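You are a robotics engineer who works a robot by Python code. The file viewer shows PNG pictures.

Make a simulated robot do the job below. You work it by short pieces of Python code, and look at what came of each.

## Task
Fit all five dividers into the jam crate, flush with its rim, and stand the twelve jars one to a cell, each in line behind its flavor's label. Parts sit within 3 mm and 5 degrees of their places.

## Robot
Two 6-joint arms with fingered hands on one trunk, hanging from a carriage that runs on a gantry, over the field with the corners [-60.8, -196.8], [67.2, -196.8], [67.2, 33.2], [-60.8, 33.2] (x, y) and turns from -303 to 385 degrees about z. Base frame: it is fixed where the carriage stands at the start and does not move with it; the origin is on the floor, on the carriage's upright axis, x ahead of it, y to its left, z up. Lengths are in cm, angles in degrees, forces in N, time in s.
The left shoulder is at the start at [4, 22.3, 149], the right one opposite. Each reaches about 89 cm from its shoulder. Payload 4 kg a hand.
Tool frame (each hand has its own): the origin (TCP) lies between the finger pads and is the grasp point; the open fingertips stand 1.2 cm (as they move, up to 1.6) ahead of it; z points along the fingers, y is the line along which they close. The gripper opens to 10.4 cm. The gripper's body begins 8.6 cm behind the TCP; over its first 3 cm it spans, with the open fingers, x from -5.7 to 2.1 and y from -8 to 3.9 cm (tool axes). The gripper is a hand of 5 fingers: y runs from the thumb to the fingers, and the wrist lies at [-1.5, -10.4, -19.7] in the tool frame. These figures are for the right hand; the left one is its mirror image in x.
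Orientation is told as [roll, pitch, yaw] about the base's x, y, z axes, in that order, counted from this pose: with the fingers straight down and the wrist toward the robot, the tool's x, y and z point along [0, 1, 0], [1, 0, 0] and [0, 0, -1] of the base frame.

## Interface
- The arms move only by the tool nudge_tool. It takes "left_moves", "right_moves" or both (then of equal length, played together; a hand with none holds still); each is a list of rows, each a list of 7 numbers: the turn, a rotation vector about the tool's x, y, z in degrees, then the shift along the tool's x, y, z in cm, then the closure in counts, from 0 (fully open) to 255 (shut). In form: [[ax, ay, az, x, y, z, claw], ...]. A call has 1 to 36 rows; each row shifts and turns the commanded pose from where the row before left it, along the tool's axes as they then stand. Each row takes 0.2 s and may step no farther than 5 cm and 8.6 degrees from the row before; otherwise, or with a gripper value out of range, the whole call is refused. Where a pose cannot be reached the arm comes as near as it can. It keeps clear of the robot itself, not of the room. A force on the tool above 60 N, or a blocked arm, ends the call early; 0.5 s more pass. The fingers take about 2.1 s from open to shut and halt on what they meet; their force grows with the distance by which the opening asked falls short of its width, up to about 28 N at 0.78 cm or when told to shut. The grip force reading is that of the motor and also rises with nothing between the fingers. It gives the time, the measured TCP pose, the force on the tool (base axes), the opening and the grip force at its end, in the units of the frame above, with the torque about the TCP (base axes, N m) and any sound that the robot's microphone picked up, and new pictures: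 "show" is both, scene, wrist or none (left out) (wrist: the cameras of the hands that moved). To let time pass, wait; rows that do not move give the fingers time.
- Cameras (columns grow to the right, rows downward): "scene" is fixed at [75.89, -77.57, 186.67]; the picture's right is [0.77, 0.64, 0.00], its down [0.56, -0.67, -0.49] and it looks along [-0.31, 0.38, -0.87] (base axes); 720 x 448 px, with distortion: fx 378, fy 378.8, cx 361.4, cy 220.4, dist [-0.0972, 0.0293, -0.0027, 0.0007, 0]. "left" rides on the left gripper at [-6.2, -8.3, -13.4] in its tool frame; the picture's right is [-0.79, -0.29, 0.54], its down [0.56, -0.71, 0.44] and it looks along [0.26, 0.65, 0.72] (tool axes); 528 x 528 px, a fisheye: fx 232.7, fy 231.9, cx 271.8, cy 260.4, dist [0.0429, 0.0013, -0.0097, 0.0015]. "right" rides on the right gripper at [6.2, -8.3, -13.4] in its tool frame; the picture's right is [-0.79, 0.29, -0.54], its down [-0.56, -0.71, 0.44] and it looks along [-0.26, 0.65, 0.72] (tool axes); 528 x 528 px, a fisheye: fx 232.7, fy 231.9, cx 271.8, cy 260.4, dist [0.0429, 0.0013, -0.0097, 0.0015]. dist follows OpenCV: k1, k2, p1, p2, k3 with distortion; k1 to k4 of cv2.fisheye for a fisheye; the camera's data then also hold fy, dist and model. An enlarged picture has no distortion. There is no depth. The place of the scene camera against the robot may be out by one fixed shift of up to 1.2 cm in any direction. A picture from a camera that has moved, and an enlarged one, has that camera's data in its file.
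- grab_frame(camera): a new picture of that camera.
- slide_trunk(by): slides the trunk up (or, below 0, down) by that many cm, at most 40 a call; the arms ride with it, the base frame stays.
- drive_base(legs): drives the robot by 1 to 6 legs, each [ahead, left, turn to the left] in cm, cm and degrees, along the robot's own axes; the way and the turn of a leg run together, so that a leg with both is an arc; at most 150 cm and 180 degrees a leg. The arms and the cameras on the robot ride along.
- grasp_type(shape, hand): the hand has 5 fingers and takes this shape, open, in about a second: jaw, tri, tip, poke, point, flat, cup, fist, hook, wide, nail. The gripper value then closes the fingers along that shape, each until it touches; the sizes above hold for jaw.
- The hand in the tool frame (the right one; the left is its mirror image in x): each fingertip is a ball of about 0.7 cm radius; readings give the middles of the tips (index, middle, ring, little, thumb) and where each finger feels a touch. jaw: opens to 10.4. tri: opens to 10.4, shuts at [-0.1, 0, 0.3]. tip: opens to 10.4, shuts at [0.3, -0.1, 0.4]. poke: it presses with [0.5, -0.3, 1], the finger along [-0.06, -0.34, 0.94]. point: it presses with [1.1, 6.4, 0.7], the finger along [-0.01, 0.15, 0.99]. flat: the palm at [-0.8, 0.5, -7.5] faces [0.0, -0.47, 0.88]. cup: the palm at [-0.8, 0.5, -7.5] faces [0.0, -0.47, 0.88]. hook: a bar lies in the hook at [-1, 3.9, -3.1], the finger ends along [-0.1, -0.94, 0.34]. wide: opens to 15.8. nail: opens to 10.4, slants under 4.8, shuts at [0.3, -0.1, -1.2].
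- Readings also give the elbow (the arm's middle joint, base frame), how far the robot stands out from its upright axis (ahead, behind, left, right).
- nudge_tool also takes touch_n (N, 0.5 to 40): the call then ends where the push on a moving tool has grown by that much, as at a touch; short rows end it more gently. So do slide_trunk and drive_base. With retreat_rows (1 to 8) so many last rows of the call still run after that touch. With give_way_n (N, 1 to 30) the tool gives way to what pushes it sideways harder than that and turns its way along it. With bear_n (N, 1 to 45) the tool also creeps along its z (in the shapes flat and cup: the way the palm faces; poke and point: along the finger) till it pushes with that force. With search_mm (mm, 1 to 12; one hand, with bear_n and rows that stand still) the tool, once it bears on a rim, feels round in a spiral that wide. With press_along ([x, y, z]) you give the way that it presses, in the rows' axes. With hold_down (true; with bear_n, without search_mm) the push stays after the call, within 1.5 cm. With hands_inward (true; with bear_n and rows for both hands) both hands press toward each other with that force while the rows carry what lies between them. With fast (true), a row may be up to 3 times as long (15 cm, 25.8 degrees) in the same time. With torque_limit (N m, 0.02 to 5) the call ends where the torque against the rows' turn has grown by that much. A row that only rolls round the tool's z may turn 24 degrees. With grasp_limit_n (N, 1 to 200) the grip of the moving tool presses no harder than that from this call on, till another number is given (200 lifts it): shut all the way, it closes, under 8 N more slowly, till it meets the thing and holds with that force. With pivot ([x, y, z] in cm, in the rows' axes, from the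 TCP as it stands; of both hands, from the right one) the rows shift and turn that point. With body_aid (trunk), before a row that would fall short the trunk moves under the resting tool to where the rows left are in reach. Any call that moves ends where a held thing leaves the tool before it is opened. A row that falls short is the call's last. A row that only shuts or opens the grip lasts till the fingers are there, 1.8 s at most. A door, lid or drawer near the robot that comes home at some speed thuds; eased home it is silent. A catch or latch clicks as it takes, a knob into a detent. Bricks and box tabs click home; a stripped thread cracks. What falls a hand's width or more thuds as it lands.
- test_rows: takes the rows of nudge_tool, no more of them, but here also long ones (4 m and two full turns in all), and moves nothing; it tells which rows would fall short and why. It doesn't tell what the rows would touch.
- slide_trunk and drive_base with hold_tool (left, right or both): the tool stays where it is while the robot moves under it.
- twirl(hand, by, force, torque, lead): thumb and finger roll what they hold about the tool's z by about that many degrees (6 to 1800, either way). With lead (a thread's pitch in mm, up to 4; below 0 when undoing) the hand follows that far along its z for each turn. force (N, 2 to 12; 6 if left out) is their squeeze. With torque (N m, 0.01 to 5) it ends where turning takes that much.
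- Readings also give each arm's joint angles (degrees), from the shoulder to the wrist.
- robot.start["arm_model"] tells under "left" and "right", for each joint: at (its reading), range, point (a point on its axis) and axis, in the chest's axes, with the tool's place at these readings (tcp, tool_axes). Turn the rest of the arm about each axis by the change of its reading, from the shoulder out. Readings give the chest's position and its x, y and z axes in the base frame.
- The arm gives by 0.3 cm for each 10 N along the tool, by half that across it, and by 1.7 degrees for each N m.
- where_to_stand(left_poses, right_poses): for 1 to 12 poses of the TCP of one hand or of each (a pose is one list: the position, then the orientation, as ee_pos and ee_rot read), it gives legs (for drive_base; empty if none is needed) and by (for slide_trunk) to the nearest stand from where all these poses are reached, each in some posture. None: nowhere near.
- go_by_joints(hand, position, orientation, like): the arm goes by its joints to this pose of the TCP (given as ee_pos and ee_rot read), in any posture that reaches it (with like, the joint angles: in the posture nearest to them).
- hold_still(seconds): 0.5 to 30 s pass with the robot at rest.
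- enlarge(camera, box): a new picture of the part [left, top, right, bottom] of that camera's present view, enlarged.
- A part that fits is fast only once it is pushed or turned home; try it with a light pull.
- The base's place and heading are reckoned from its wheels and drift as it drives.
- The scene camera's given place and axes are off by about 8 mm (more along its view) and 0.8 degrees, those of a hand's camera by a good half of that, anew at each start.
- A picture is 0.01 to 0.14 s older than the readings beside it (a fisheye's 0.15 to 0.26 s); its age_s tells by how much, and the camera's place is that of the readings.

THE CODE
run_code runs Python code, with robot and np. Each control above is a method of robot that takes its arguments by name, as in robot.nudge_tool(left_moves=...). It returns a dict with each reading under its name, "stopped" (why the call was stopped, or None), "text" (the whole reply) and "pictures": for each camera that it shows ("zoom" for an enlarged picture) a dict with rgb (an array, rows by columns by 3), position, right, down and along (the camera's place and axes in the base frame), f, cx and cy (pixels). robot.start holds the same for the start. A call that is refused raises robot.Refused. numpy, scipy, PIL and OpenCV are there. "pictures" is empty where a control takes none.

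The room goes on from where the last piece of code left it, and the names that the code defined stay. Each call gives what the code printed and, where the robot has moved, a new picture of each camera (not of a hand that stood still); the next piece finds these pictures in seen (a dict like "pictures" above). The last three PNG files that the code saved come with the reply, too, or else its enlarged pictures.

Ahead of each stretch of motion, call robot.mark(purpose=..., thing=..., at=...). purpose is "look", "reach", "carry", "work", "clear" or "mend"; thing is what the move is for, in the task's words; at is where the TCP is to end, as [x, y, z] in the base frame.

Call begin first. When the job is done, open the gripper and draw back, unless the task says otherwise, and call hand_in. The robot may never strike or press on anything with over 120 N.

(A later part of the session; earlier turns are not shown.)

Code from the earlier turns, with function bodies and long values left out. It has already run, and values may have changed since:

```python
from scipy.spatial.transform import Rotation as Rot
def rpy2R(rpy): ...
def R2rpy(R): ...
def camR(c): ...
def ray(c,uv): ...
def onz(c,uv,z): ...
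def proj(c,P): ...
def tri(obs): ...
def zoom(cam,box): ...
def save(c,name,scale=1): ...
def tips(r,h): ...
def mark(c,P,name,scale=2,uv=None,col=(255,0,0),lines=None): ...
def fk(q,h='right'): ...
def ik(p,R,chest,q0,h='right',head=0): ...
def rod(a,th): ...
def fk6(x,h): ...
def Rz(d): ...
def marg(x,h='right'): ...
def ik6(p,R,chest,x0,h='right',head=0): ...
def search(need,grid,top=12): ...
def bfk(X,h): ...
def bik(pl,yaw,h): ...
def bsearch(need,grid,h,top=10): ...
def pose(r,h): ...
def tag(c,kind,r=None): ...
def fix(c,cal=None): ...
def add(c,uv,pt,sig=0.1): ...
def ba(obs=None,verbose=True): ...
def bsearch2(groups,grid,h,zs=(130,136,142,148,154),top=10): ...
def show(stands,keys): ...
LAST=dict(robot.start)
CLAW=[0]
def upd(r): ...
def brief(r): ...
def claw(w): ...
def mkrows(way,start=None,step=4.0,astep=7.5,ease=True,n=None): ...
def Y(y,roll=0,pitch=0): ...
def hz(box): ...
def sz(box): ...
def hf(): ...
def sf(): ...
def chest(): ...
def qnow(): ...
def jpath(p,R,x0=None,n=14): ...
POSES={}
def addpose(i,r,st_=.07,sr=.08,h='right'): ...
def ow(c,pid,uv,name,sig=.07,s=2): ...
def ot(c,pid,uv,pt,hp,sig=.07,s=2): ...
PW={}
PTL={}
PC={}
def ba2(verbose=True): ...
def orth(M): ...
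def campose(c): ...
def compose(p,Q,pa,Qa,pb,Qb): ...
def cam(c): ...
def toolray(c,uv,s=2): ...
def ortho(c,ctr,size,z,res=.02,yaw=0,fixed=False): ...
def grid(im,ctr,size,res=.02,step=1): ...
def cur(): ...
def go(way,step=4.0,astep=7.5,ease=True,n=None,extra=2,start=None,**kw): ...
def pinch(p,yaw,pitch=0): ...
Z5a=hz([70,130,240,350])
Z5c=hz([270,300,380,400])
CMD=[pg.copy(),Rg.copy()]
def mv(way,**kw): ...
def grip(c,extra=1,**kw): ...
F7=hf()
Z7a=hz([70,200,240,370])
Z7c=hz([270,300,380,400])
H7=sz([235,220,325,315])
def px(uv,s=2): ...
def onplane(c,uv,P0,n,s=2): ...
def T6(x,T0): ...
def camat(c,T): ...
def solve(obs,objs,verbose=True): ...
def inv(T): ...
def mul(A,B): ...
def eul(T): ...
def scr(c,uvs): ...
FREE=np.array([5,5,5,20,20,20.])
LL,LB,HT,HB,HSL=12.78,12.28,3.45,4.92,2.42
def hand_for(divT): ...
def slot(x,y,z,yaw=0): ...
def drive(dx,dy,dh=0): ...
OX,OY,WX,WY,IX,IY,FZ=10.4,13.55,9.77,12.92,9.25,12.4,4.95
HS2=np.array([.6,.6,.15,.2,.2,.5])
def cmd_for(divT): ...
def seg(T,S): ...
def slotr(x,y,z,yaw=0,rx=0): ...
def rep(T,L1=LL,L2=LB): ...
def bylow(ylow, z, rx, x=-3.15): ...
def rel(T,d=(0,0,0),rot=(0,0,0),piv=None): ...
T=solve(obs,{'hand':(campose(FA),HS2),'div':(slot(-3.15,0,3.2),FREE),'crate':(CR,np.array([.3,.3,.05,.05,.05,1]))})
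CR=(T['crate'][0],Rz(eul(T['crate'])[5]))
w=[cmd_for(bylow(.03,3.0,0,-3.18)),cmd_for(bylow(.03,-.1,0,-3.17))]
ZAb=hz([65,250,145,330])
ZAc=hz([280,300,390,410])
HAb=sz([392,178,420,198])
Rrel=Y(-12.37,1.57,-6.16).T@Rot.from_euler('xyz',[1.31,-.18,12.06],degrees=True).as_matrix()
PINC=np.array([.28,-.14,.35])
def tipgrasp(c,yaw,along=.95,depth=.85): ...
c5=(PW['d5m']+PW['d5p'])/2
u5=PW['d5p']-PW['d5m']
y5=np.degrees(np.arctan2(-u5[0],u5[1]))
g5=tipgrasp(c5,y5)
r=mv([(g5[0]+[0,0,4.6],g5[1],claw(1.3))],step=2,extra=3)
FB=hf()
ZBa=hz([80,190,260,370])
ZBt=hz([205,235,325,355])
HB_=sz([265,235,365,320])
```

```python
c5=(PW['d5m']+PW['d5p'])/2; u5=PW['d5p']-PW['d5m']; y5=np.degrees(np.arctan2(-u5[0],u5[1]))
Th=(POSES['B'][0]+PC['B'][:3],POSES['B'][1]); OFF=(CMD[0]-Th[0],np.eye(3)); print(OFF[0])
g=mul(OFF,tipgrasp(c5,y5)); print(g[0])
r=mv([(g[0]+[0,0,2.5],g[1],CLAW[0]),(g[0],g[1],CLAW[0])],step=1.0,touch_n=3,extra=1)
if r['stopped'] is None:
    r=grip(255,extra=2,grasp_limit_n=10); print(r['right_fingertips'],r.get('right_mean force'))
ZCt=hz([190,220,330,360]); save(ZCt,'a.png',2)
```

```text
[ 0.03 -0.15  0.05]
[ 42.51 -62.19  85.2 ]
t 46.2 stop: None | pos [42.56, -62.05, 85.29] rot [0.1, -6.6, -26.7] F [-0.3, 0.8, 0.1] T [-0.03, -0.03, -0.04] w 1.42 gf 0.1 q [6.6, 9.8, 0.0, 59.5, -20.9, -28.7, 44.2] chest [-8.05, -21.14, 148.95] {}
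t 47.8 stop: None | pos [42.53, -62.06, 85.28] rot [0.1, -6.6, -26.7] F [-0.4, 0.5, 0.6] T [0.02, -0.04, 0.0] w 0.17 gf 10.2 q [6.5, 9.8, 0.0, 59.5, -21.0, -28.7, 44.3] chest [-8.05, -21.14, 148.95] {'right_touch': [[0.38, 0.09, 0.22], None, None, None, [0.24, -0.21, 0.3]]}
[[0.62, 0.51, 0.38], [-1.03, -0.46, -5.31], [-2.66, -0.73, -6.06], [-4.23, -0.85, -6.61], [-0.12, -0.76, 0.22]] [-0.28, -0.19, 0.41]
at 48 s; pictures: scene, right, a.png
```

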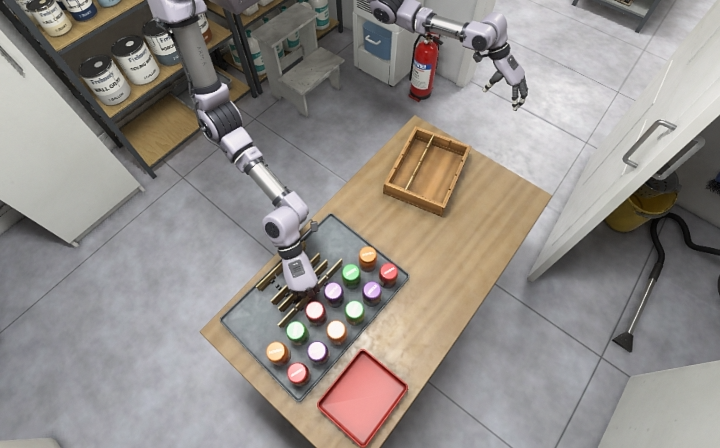

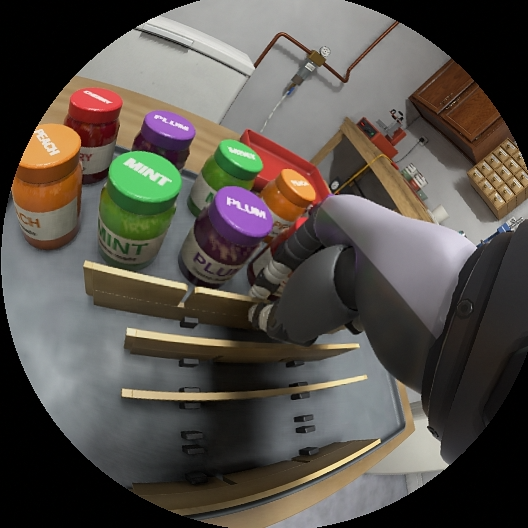

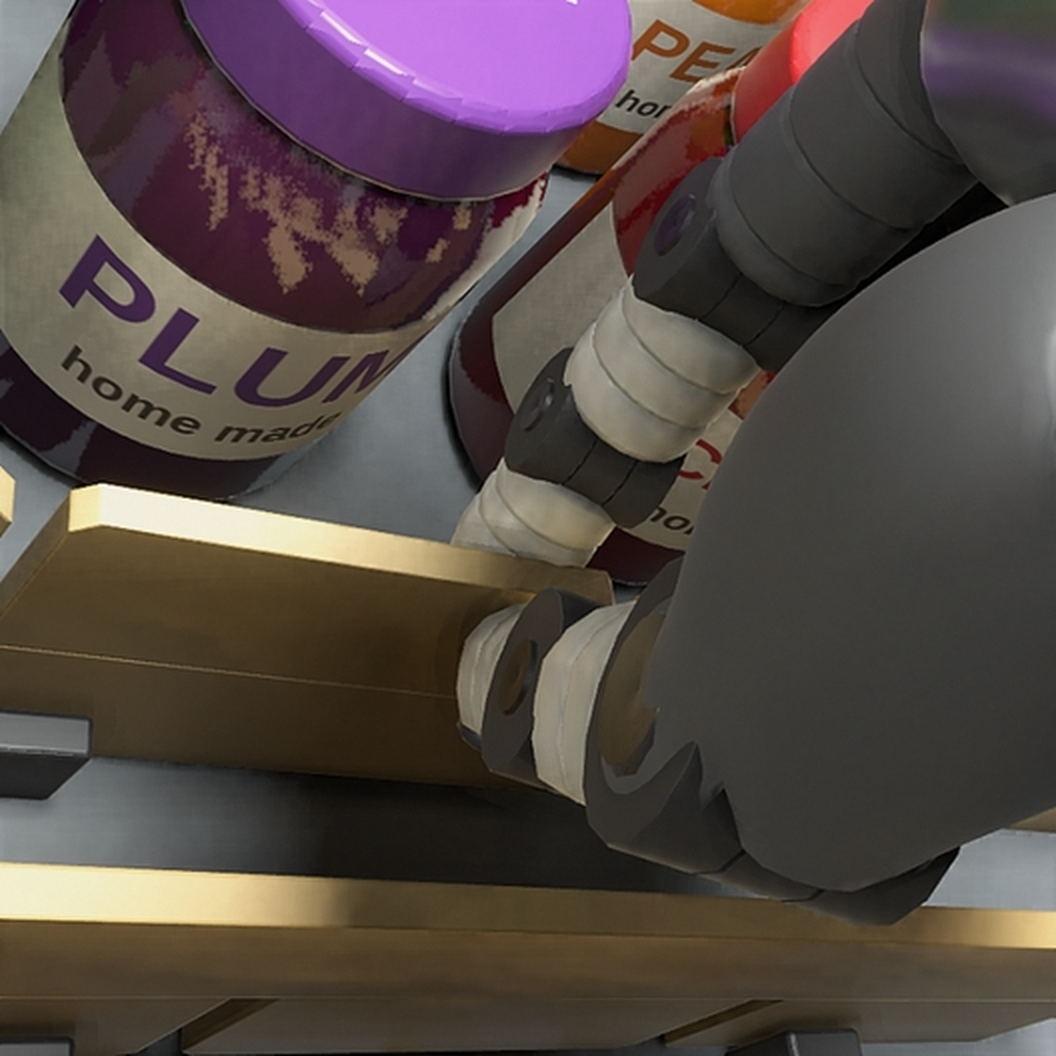

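```python
robot.mark(purpose='carry',thing='long divider',at=[46.8,-4.7,85.4])
HD=mul(inv(tipgrasp(c5,y5)),(c5,Rz(y5)))
r=mv([(g[0]+[0,0,1.6],g[1],255)],step=.8,extra=0)
r=mv([(g[0]+[0,0,9.3],g[1],255)],step=2.5,extra=0)
r=drive(3,38)
OFF=(np.array([0,0,.1]),np.eye(3))
h=cmd_for(slot(3.15,0,6.1)); print(h[0],R2rpy(h[1]))
r=mv([(h[0]+[0,-2,1],h[1],255),(*h,255)],step=3,extra=3)
F8=hf(); Z8a=hz([70,220,210,360]); Z8c=hz([270,290,400,420]); H8=sz([395,145,475,220])
save(Z8a,'a.png',2); save(Z8c,'b.png',2); save(H8,'c.png',2)
```

```text
t 48.7 stop: None | pos [42.62, -62.1, 86.85] rot [0.1, -6.4, -26.8] F [-0.2, -0.7, -0.1] T [-0.05, 0.02, 0.05] w 0.15 gf 10.3 q [5.1, 10.1, 0.0, 64.9, -18.4, -32.5, 41.8] chest [-8.05, -21.14, 148.95] {'right_touch': [[0.41, 0.13, 0.26], None, None, None, [0.28, -0.29, 0.27]]}
t 50.1 stop: None | pos [42.57, -62.11, 94.67] rot [0.0, -6.6, -26.7] F [0.2, 0.6, -0.6] T [0.01, 0.04, 0.0] w 0.17 gf 9.5 q [1.7, 12.4, 0.0, 84.3, -11.2, -47.9, 35.5] chest [-8.05, -21.14, 148.95] {'right_touch': [[0.39, 0.06, 0.24], None, None, None, [0.21, -0.34, 0.31]]}
t 52.8 stop: None | pos [45.64, -23.61, 94.53] rot [0.1, -6.6, -26.5] F [0.0, 0.2, -1.2] T [-0.01, -0.04, 0.02] w 0.08 gf 9.9 q [1.7, 12.4, 0.0, 84.2, -11.2, -47.9, 35.5] chest [-5.29, 17.17, 148.93] {'right_touch': [[0.39, 0.19, 0.3], None, None, None, [0.21, -0.23, 0.26]]}
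cmd [ 45.46 -23.64  94.47] [  0.3   -6.53 -26.38]
[46.78 -5.01 91.98] [  0.29  -6.54 -11.02]
t 55.2 stop: None | pos [47.05, -4.88, 91.98] rot [0.1, -6.4, -11.2] F [-1.0, 0.0, -0.2] T [0.0, -0.01, -0.01] w 0.08 gf 10.5 q [3.1, -9.3, 0.0, 80.6, -22.7, -41.9, 19.7] chest [-5.28, 17.21, 148.93] {'right_touch': [[0.36, 0.12, 0.31], None, None, None, [0.14, -0.23, 0.3]]}
at 55 s; pictures: scene, right, left, a.png, b.png, c.png
```

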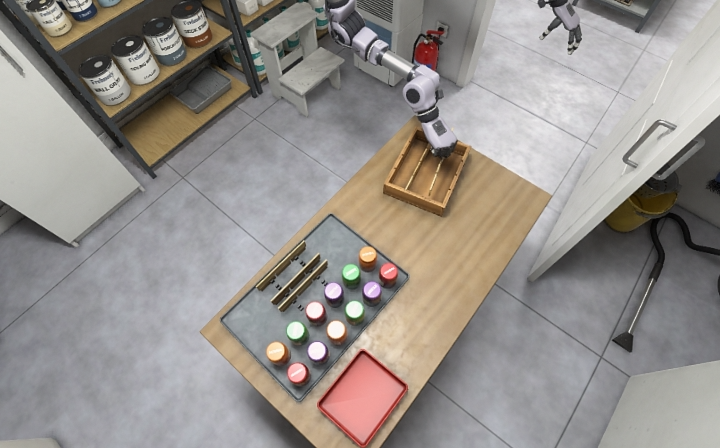

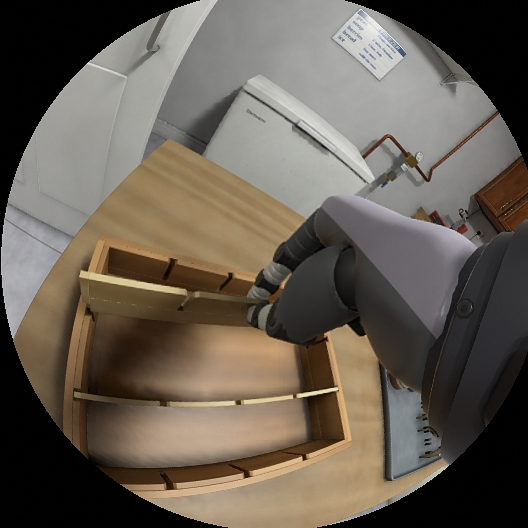

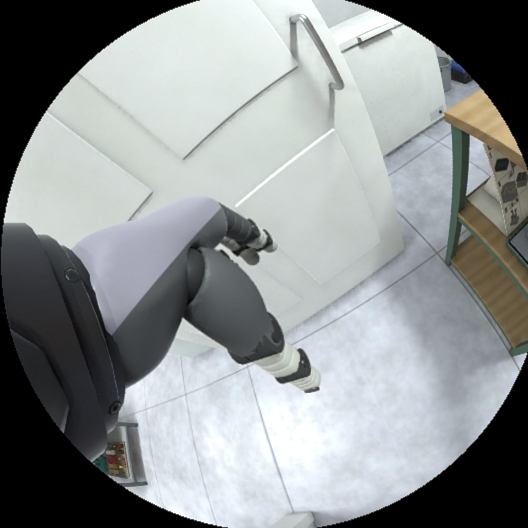

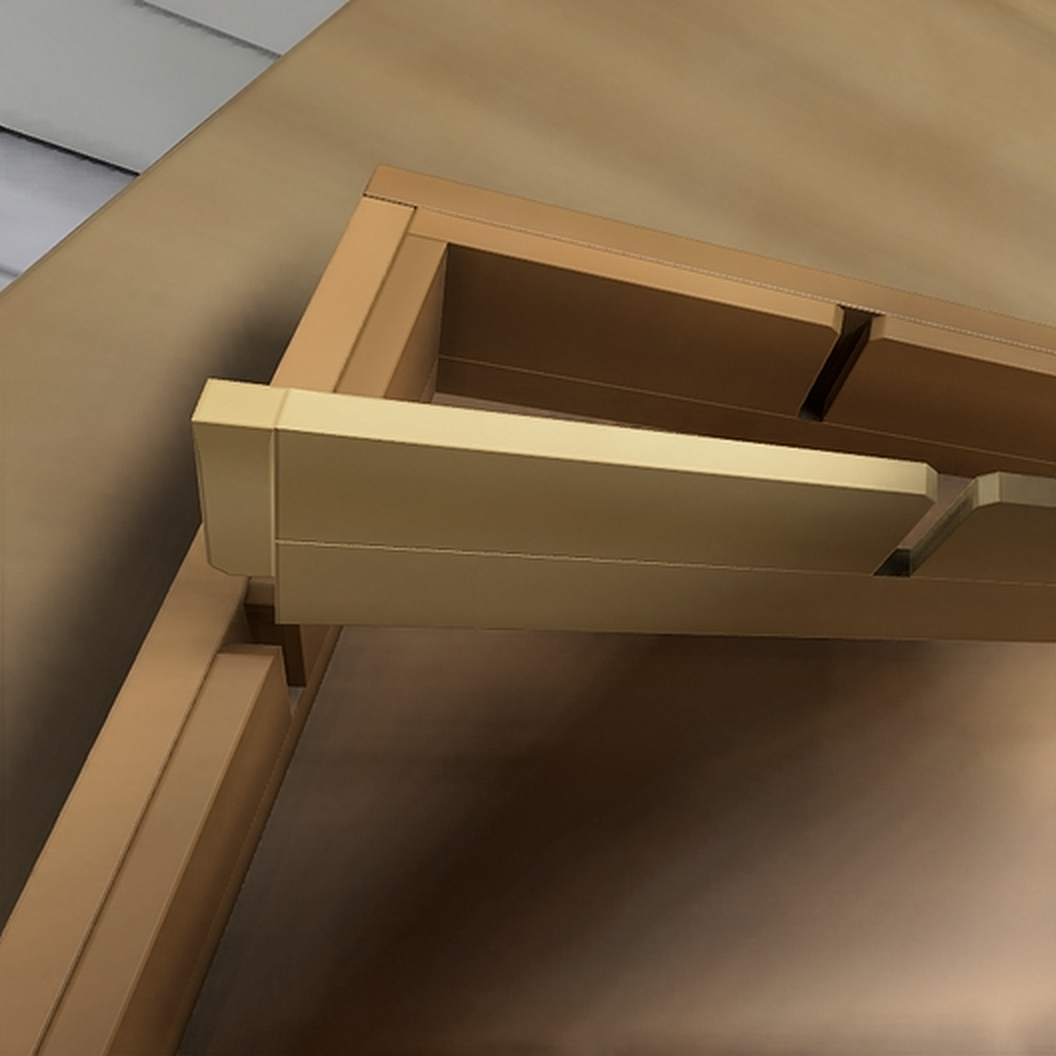

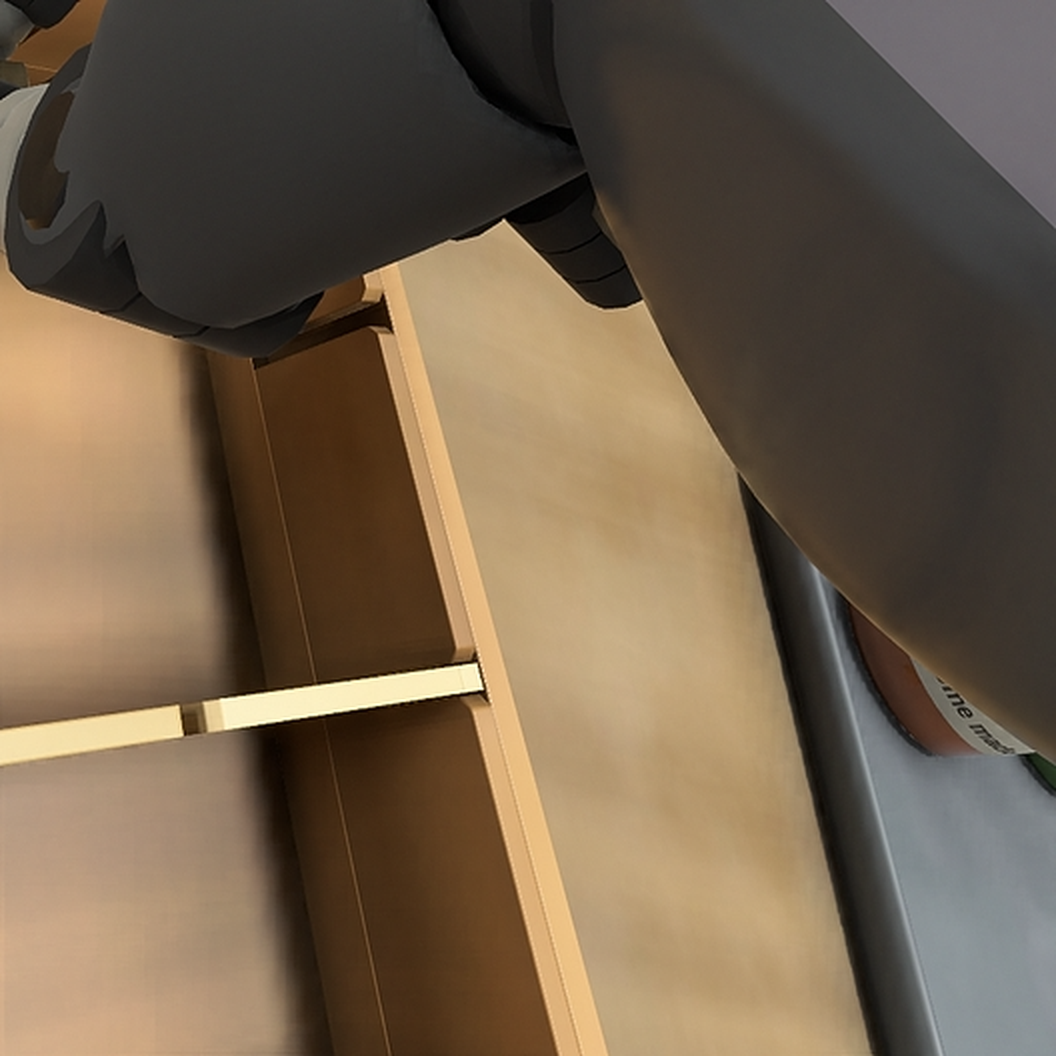

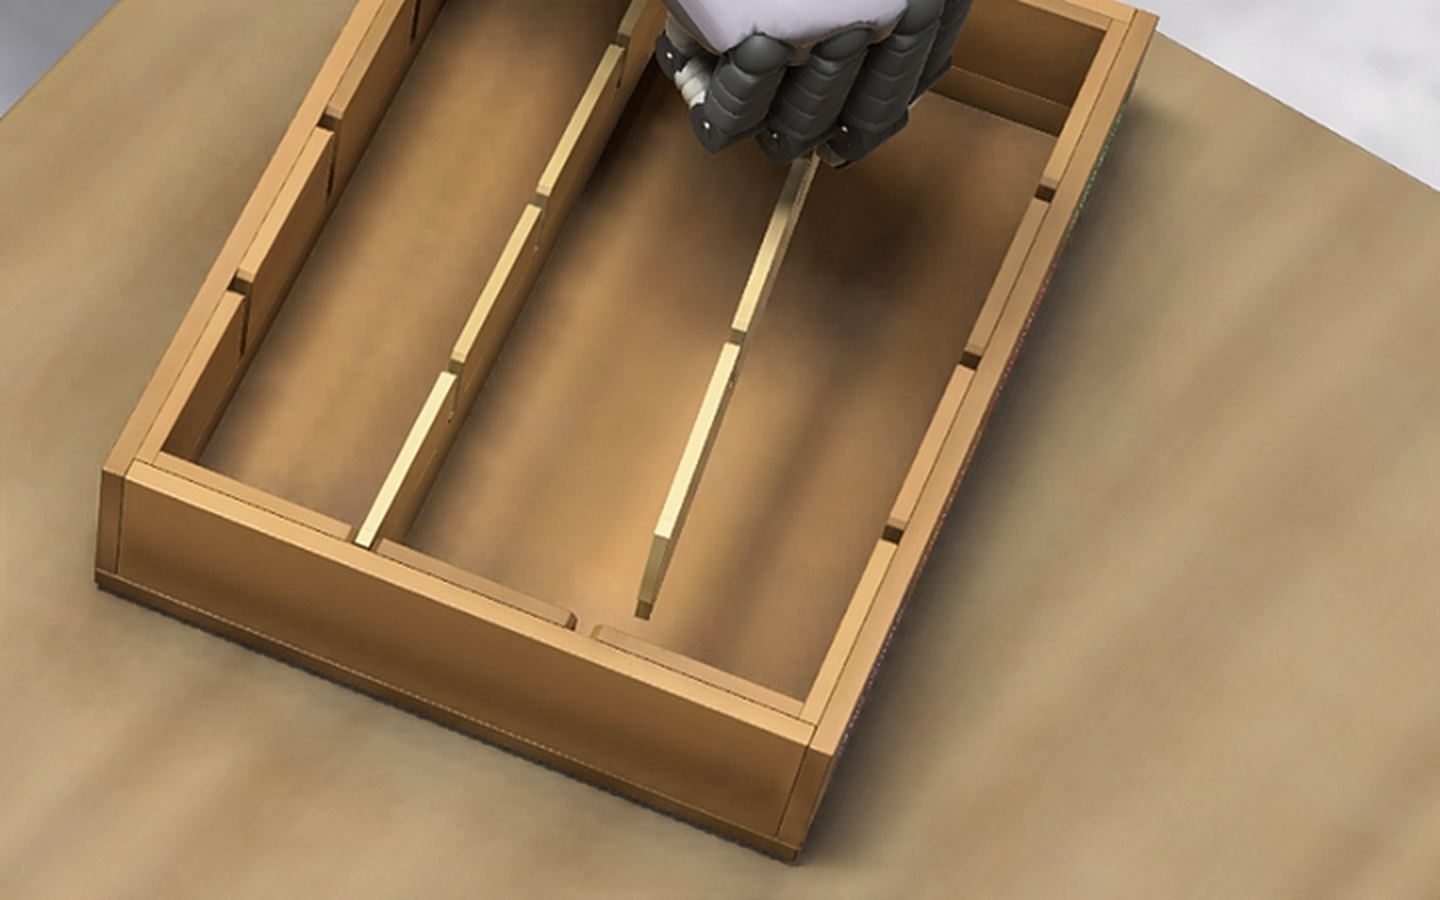

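```python
SCR=[(HAb,uv,'crate',p,.015) for uv,p in [((78,329),(-OX,-OY,0)),((218,287),(-IX,-IY,0)),((158,307),(-WX,-WY,0)),((701,521),(-3.15,-WY,0)),((1232,727),(3.15,-WY,0))]]
SCR+=[(H8,uv,'crate',p,.02) for uv,p in [((102,469),(-OX,-OY,0)),((834,757),(OX,-OY,0)),((1159,13),(OX,OY,0)),((159,451),(-IX,-IY,0)),((805,702),(IX,-IY,0))]]
obs=[(Z8a,uv,'crate',p,.06) for uv,p in [((381,164),(OX,OY,0)),((417,207),(WX,WY,0)),((447,243),(IX,IY,0)),((860.5,310),(WX,6.3,0)),((217,652),(2.71,WY,0)),((273,657),(2.71,IY,0)),((305,686),(3.42,IY,-HT))]]+SCR
obs+=[(Z8c,uv,'crate',p,.07) for uv,p in [((483,677),(-3.15,-WY,0)),((387,311),(3.15,-WY,0))]]
obs+=[(Z8a,uv,'div',p,.05) for uv,p in [((192,420),(-.2,LL,0)),((208,379),(.2,LL,0)),((276,428),(-.2,LB,0)),((277,541),(-.2,LB,-HSL)),((275,576),(-.2,LB,-HT)),((276,623),(-.2,LB,-HB)),((891,576),(-.2,6.3,-HSL))]]
obs+=[(H8,(661,536),'div',(0,-LL,0),.02),(H8,(643,617),'div',(0,-LB,-HB),.02)]
T=solve(obs,{'hand':(campose(F8),HS2),'div':(slot(3.15,0,6),FREE),'crate':(CR,np.array([.5,.5,.3,.05,.05,1]))})
dc=rep(T)
```

```text
res cm [0.02 0.01 0.   0.01 0.02 0.01 0.04 0.03 0.03 0.04 0.02 0.01 0.04 0.08 0.07 0.03 0.06 0.01 0.07 0.02 0.02 0.01 0.04 0.   0.02 0.01 0.05 0.05]
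hand [47.11 -5.02 92.1 ] [  0.09  -6.51 -11.1 ]
div [47.38 -5.7  92.61] [ 2.52  0.41 17.42]
crate [43.79 -6.34 86.38] [ 0.03  0.01 13.29]
div in crate [ 3.63 -0.2   6.23  2.49  0.4   4.13] tabs [ 2.68 12.69  3.34] [  4.51 -12.78   2.23] low [ 2.7  12.25  1.85] [  4.46 -12.22   0.78]
at 55 s; pictures: none, as the robot has not moved
```

```python
def take(T):
    global CR,HD,OFF
    CR=(T['crate'][0],Rz(eul(T['crate'])[5])); HD=mul(inv(T['hand']),T['div']); OFF=mul(tuple(CMD),inv(T['hand']))
take(T)
w=[cmd_for(bylow(.03,5.25,-.2,3.14))]
r=mv([(*a,255) for a in w],step=.5,astep=2,extra=3)
F9=hf(); Z9a=hz([70,240,200,370]); Z9b=hz([70,260,130,320]); Z9c=hz([290,300,390,400]); H9=sz([412,182,448,208])
save(Z9a,'a.png',2); save(Z9c,'b.png',2); save(H9,'c.png',2)
```

```text
t 56.6 stop: None | pos [46.52, -4.78, 91.02] rot [-2.2, -7.9, -14.6] F [0.8, -0.5, -0.7] T [0.01, -0.02, -0.01] w 0.08 gf 9.7 q [2.3, -10.8, 0.0, 76.9, -33.8, -38.6, 29.6] chest [-5.28, 17.21, 148.93] {'right_touch': [[0.38, 0.13, 0.3], None, None, None, [0.19, -0.31, 0.28]]}
at 57 s; pictures: scene, right, a.png, b.png, c.png
```

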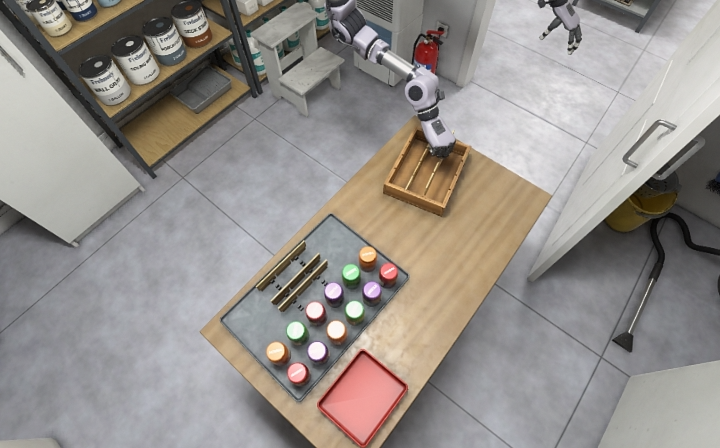

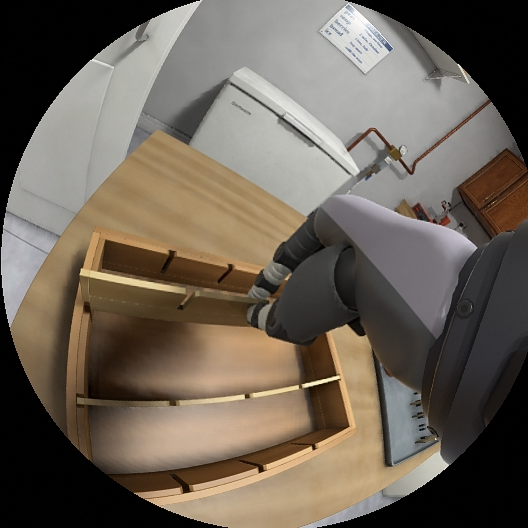

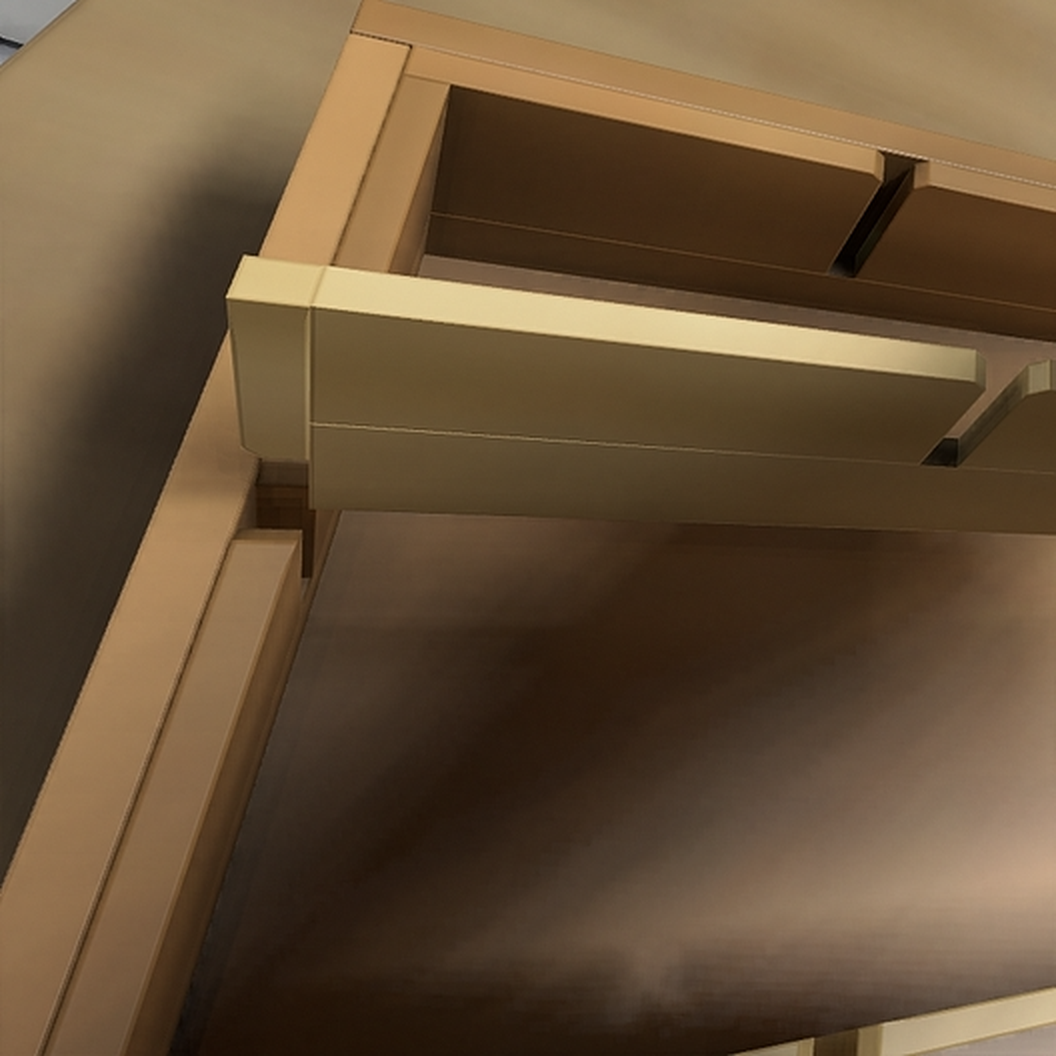

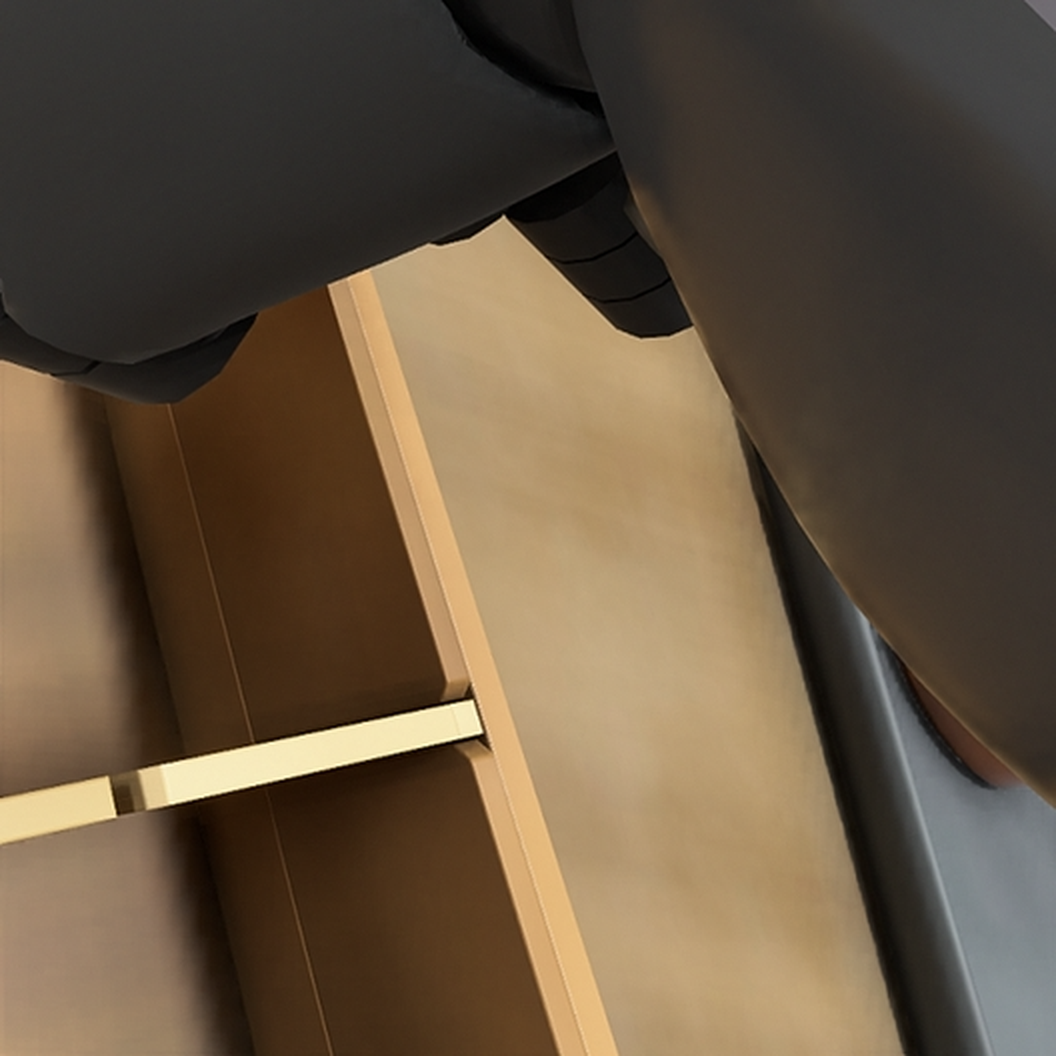

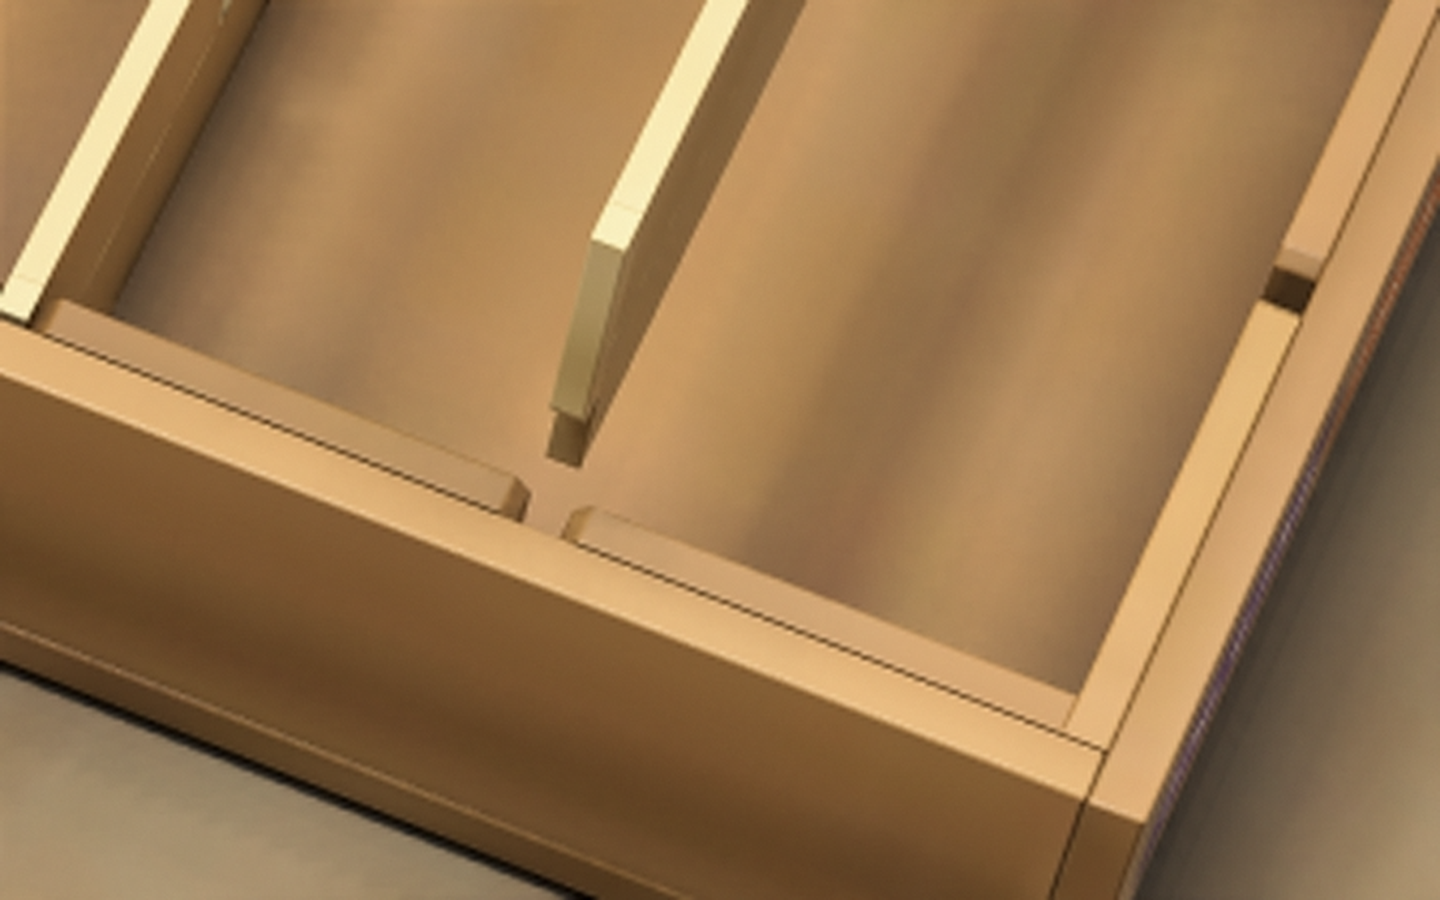

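```python
SCR+=[(H9,uv,'crate',p,.012) for uv,p in [((1146,823),(OX,-OY,0)),((1076,697),(IX,-IY,0)),((1106,751),(WX,-WY,0)),((541,529),(3.15,-WY,0))]]
obs=[(Z9a,uv,'crate',p,.05) for uv,p in [((410,45),(WX,WY,0)),((450,85),(IX,IY,0)),((903,156),(WX,6.3,0)),((231,539),(2.71,WY,0)),((293,545),(2.71,IY,0)),((313,577),(3.42,IY,-HT))]]+SCR
obs+=[(Z9c,(481,715),'crate',(-3.15,-WY,0),.07)]
obs+=[(Z9a,uv,'div',p,.05) for uv,p in [((226,298),(-.2,LL,0)),((244,255),(.2,LL,0)),((311,307),(-.2,LB,0)),((312,423),(-.2,LB,-HSL)),((311,461),(-.2,LB,-HT)),((311,509),(-.2,LB,-HB)),((938,466),(-.2,6.3,-HSL))]]
obs+=[(H9,(608,243),'div',(0,-LL,0),.012),(H9,(562,463),'div',(0,-LB,-HB),.012)]
T=solve(obs,{'hand':(campose(F9),HS2),'div':(slot(3.15,0,5.3),FREE),'crate':(CR,np.array([.5,.5,.3,.05,.05,1]))})
dc=rep(T); take(T)
if abs(eul(dc)[0]-3.15)<.3 and abs(eul(dc)[5])<1.2:
    robot.mark(purpose='work',thing='long divider',at=[46.6,-4.8,85.6])
    w=[cmd_for(bylow(.03,5.05,-.1,3.14)),cmd_for(bylow(.03,3.65,-.1,3.14))]
    r=mv([(*a,255) for a in w],step=.4,astep=1,ease=False,touch_n=3,extra=2); print(r.get('right_mean force'))
    FA=hf(); ZAa=hz([70,240,200,370]); ZAb=hz([70,260,130,320]); ZAc=hz([290,300,390,400]); HA=sz([412,182,448,208])
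    save(ZAa,'a.png',2); save(ZAb,'b.png',2); save(HA,'c.png',2)
```

```text
res cm [0.02 0.01 0.02 0.03 0.02 0.03 0.02 0.04 0.04 0.02 0.02 0.04 0.07 0.1  0.02 0.06 0.04 0.05 0.04 0.03 0.08 0.02 0.02 0.01 0.03 0.01 0.02 0.01 0.01
 0.05]
hand [46.64 -4.87 91.1 ] [ -2.19  -7.95 -14.72]
div [46.86 -5.54 91.63] [-0.18  0.35 12.99]
crate [43.79 -6.34 86.35] [ 0.02  0.01 13.22]
div in crate [ 3.16  0.08  5.28 -0.21  0.34 -0.23] tabs [ 3.19 12.85  1.78] [  3.09 -12.71   1.88] low [ 3.18 12.34  0.31] [  3.09 -12.22   0.4 ]
t 58.2 stop: None | pos [46.49, -4.74, 89.39] rot [-1.8, -8.3, -14.7] F [-0.5, -0.3, 0.6] T [-0.01, -0.02, -0.02] w 0.09 gf 10.0 q [2.7, -10.1, 0.0, 72.8, -35.7, -35.0, 33.2] chest [-5.28, 17.21, 148.93] {'right_touch': [[0.43, 0.1, 0.24], None, None, None, [0.3, -0.4, 0.24]]}
[-0.17, 0.24, -0.62]
at 58 s; pictures: scene, right, a.png, b.png, c.png
```

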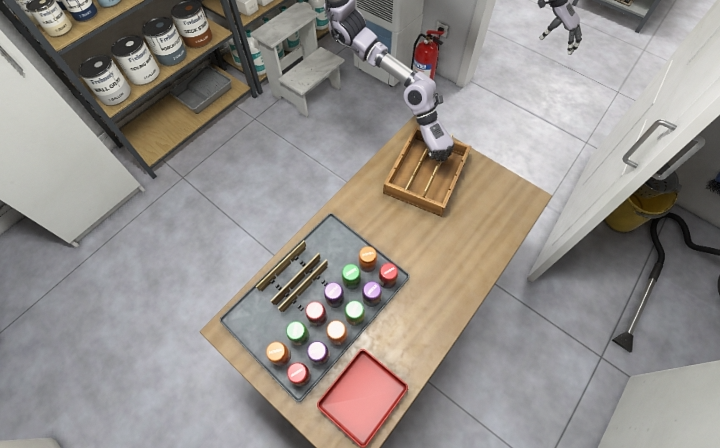

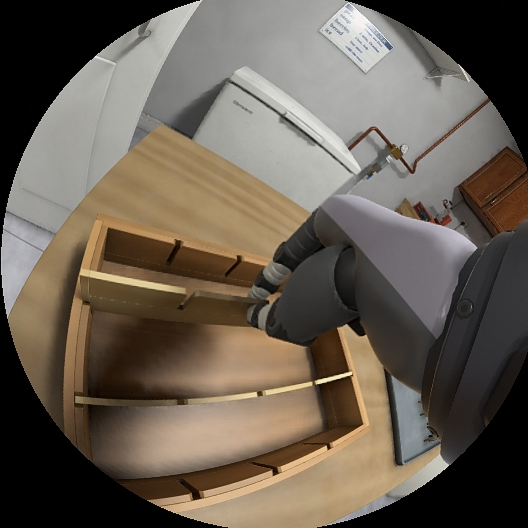

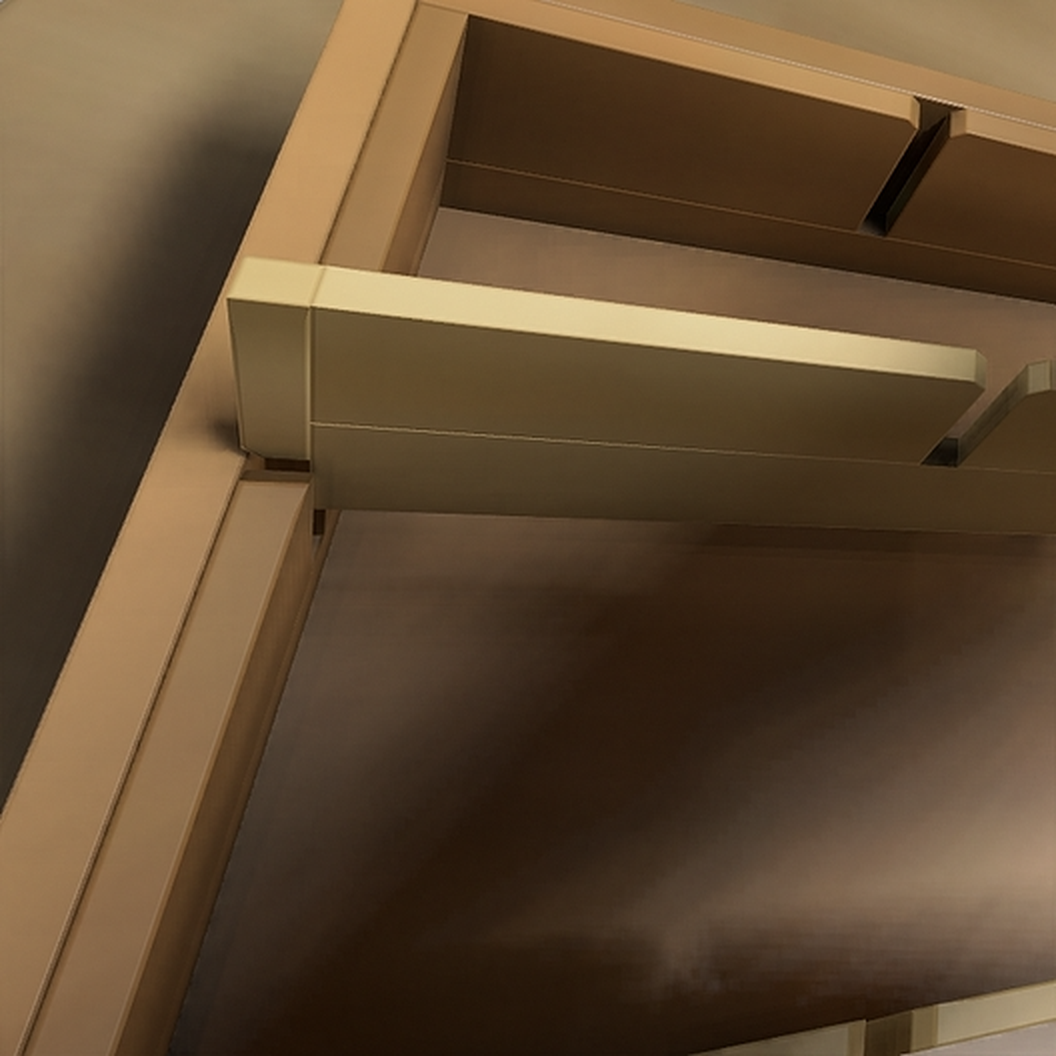

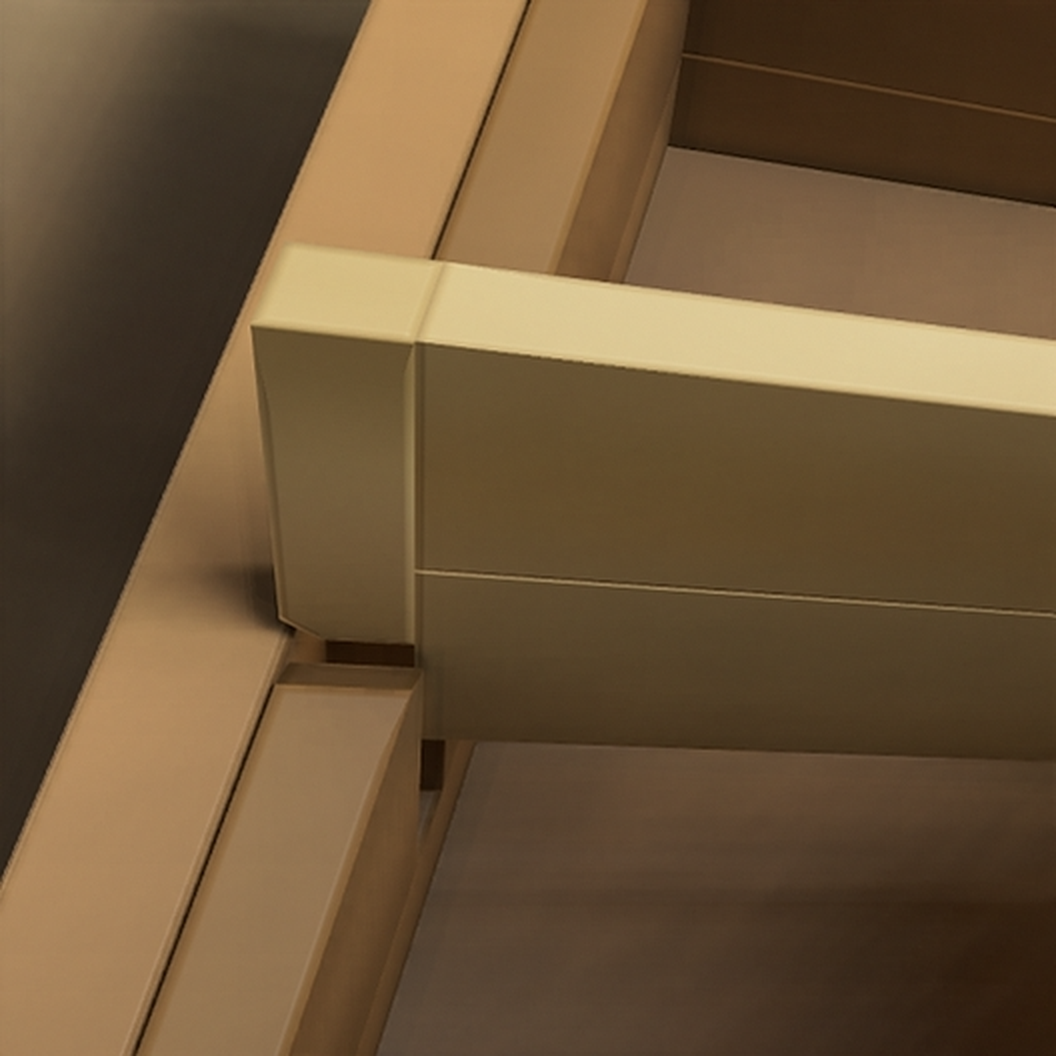

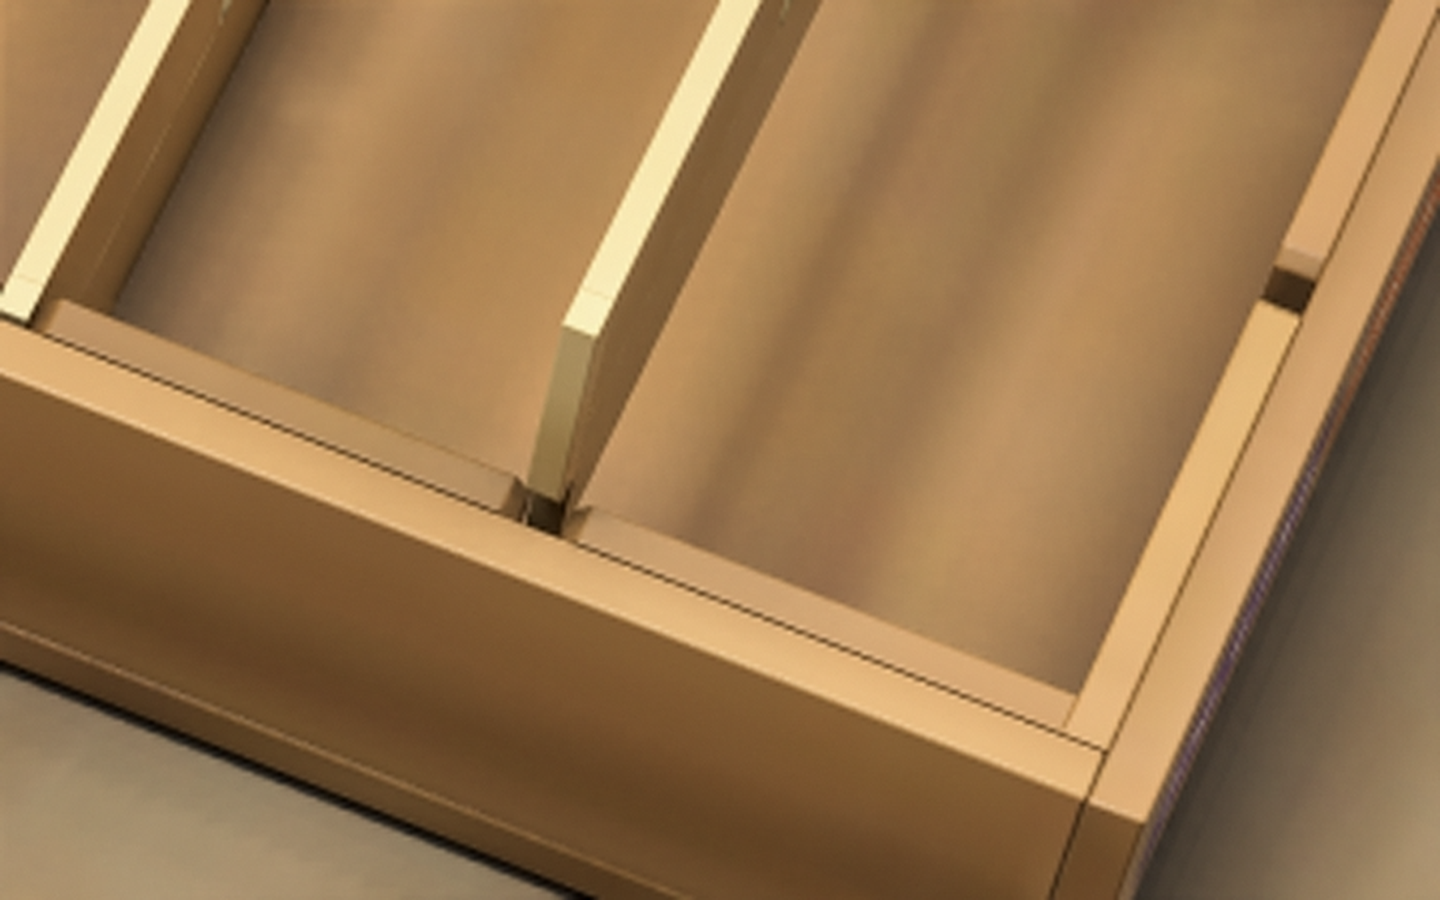

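```python
obs=[(ZAa,uv,'crate',p,.05) for uv,p in [((468,14),(IX,IY,0)),((941,103),(WX,6.3,0)),((440,206),(IX,IY,-FZ))]]+SCR
obs+=[(ZAb,uv,'crate',p,.03) for uv,p in [((274,685),(2.71,WY,0)),((405,690),(2.71,IY,0)),((295,662),(2.88,WY,-.17)),((420,668),(2.88,IY,-.17)),((442,790),(3.42,IY,-HT))]]
obs+=[(ZAb,uv,'div',p,.03) for uv,p in [((251,325),(-.2,LL,0)),((289,243),(.2,LL,0)),((417,343),(-.2,LB,0)),((418,571),(-.2,LB,-HSL)),((416,644),(-.2,LB,-HT))]]+[(ZAa,(939,466),'div',(-.2,6.3,-HSL),.05)]
obs+=[(HA,(579,329),'div',(0,-LL,0),.012),(HA,(545,497),'div',(0,-LL+.17,-HT),.02)]
T=solve(obs,{'hand':(campose(FA),HS2),'div':(slot(3.15,0,3.65),FREE),'crate':(CR,np.array([.5,.5,.3,.05,.05,1]))})
dc=rep(T); print(eul(mul(inv(HD),mul(inv(T['hand']),T['div']))))
```

```text
res cm [0.01 0.03 0.03 0.02 0.04 0.04 0.02 0.02 0.04 0.07 0.1  0.02 0.06 0.04 0.05 0.04 0.03 0.01 0.02 0.04 0.02 0.03 0.01 0.   0.   0.02 0.01 0.01 0.01
 0.08]
hand [46.53 -4.81 89.3 ] [ -1.49  -8.62 -14.72]
div [46.73 -5.49 89.87] [ 0.04 -0.4  13.04]
crate [43.79 -6.33 86.35] [ 0.02  0.03 13.23]
div in crate [ 3.05  0.15  3.53  0.02 -0.43 -0.18] tabs [ 3.12 12.93  0.08] [  3.04 -12.63   0.07] low [ 3.13 12.43 -1.39] [  3.05 -12.13  -1.4 ]
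[-0.02 -0.    0.04 -0.07  0.16 -0.04]
at 58 s; pictures: none, as the robot has not moved
```

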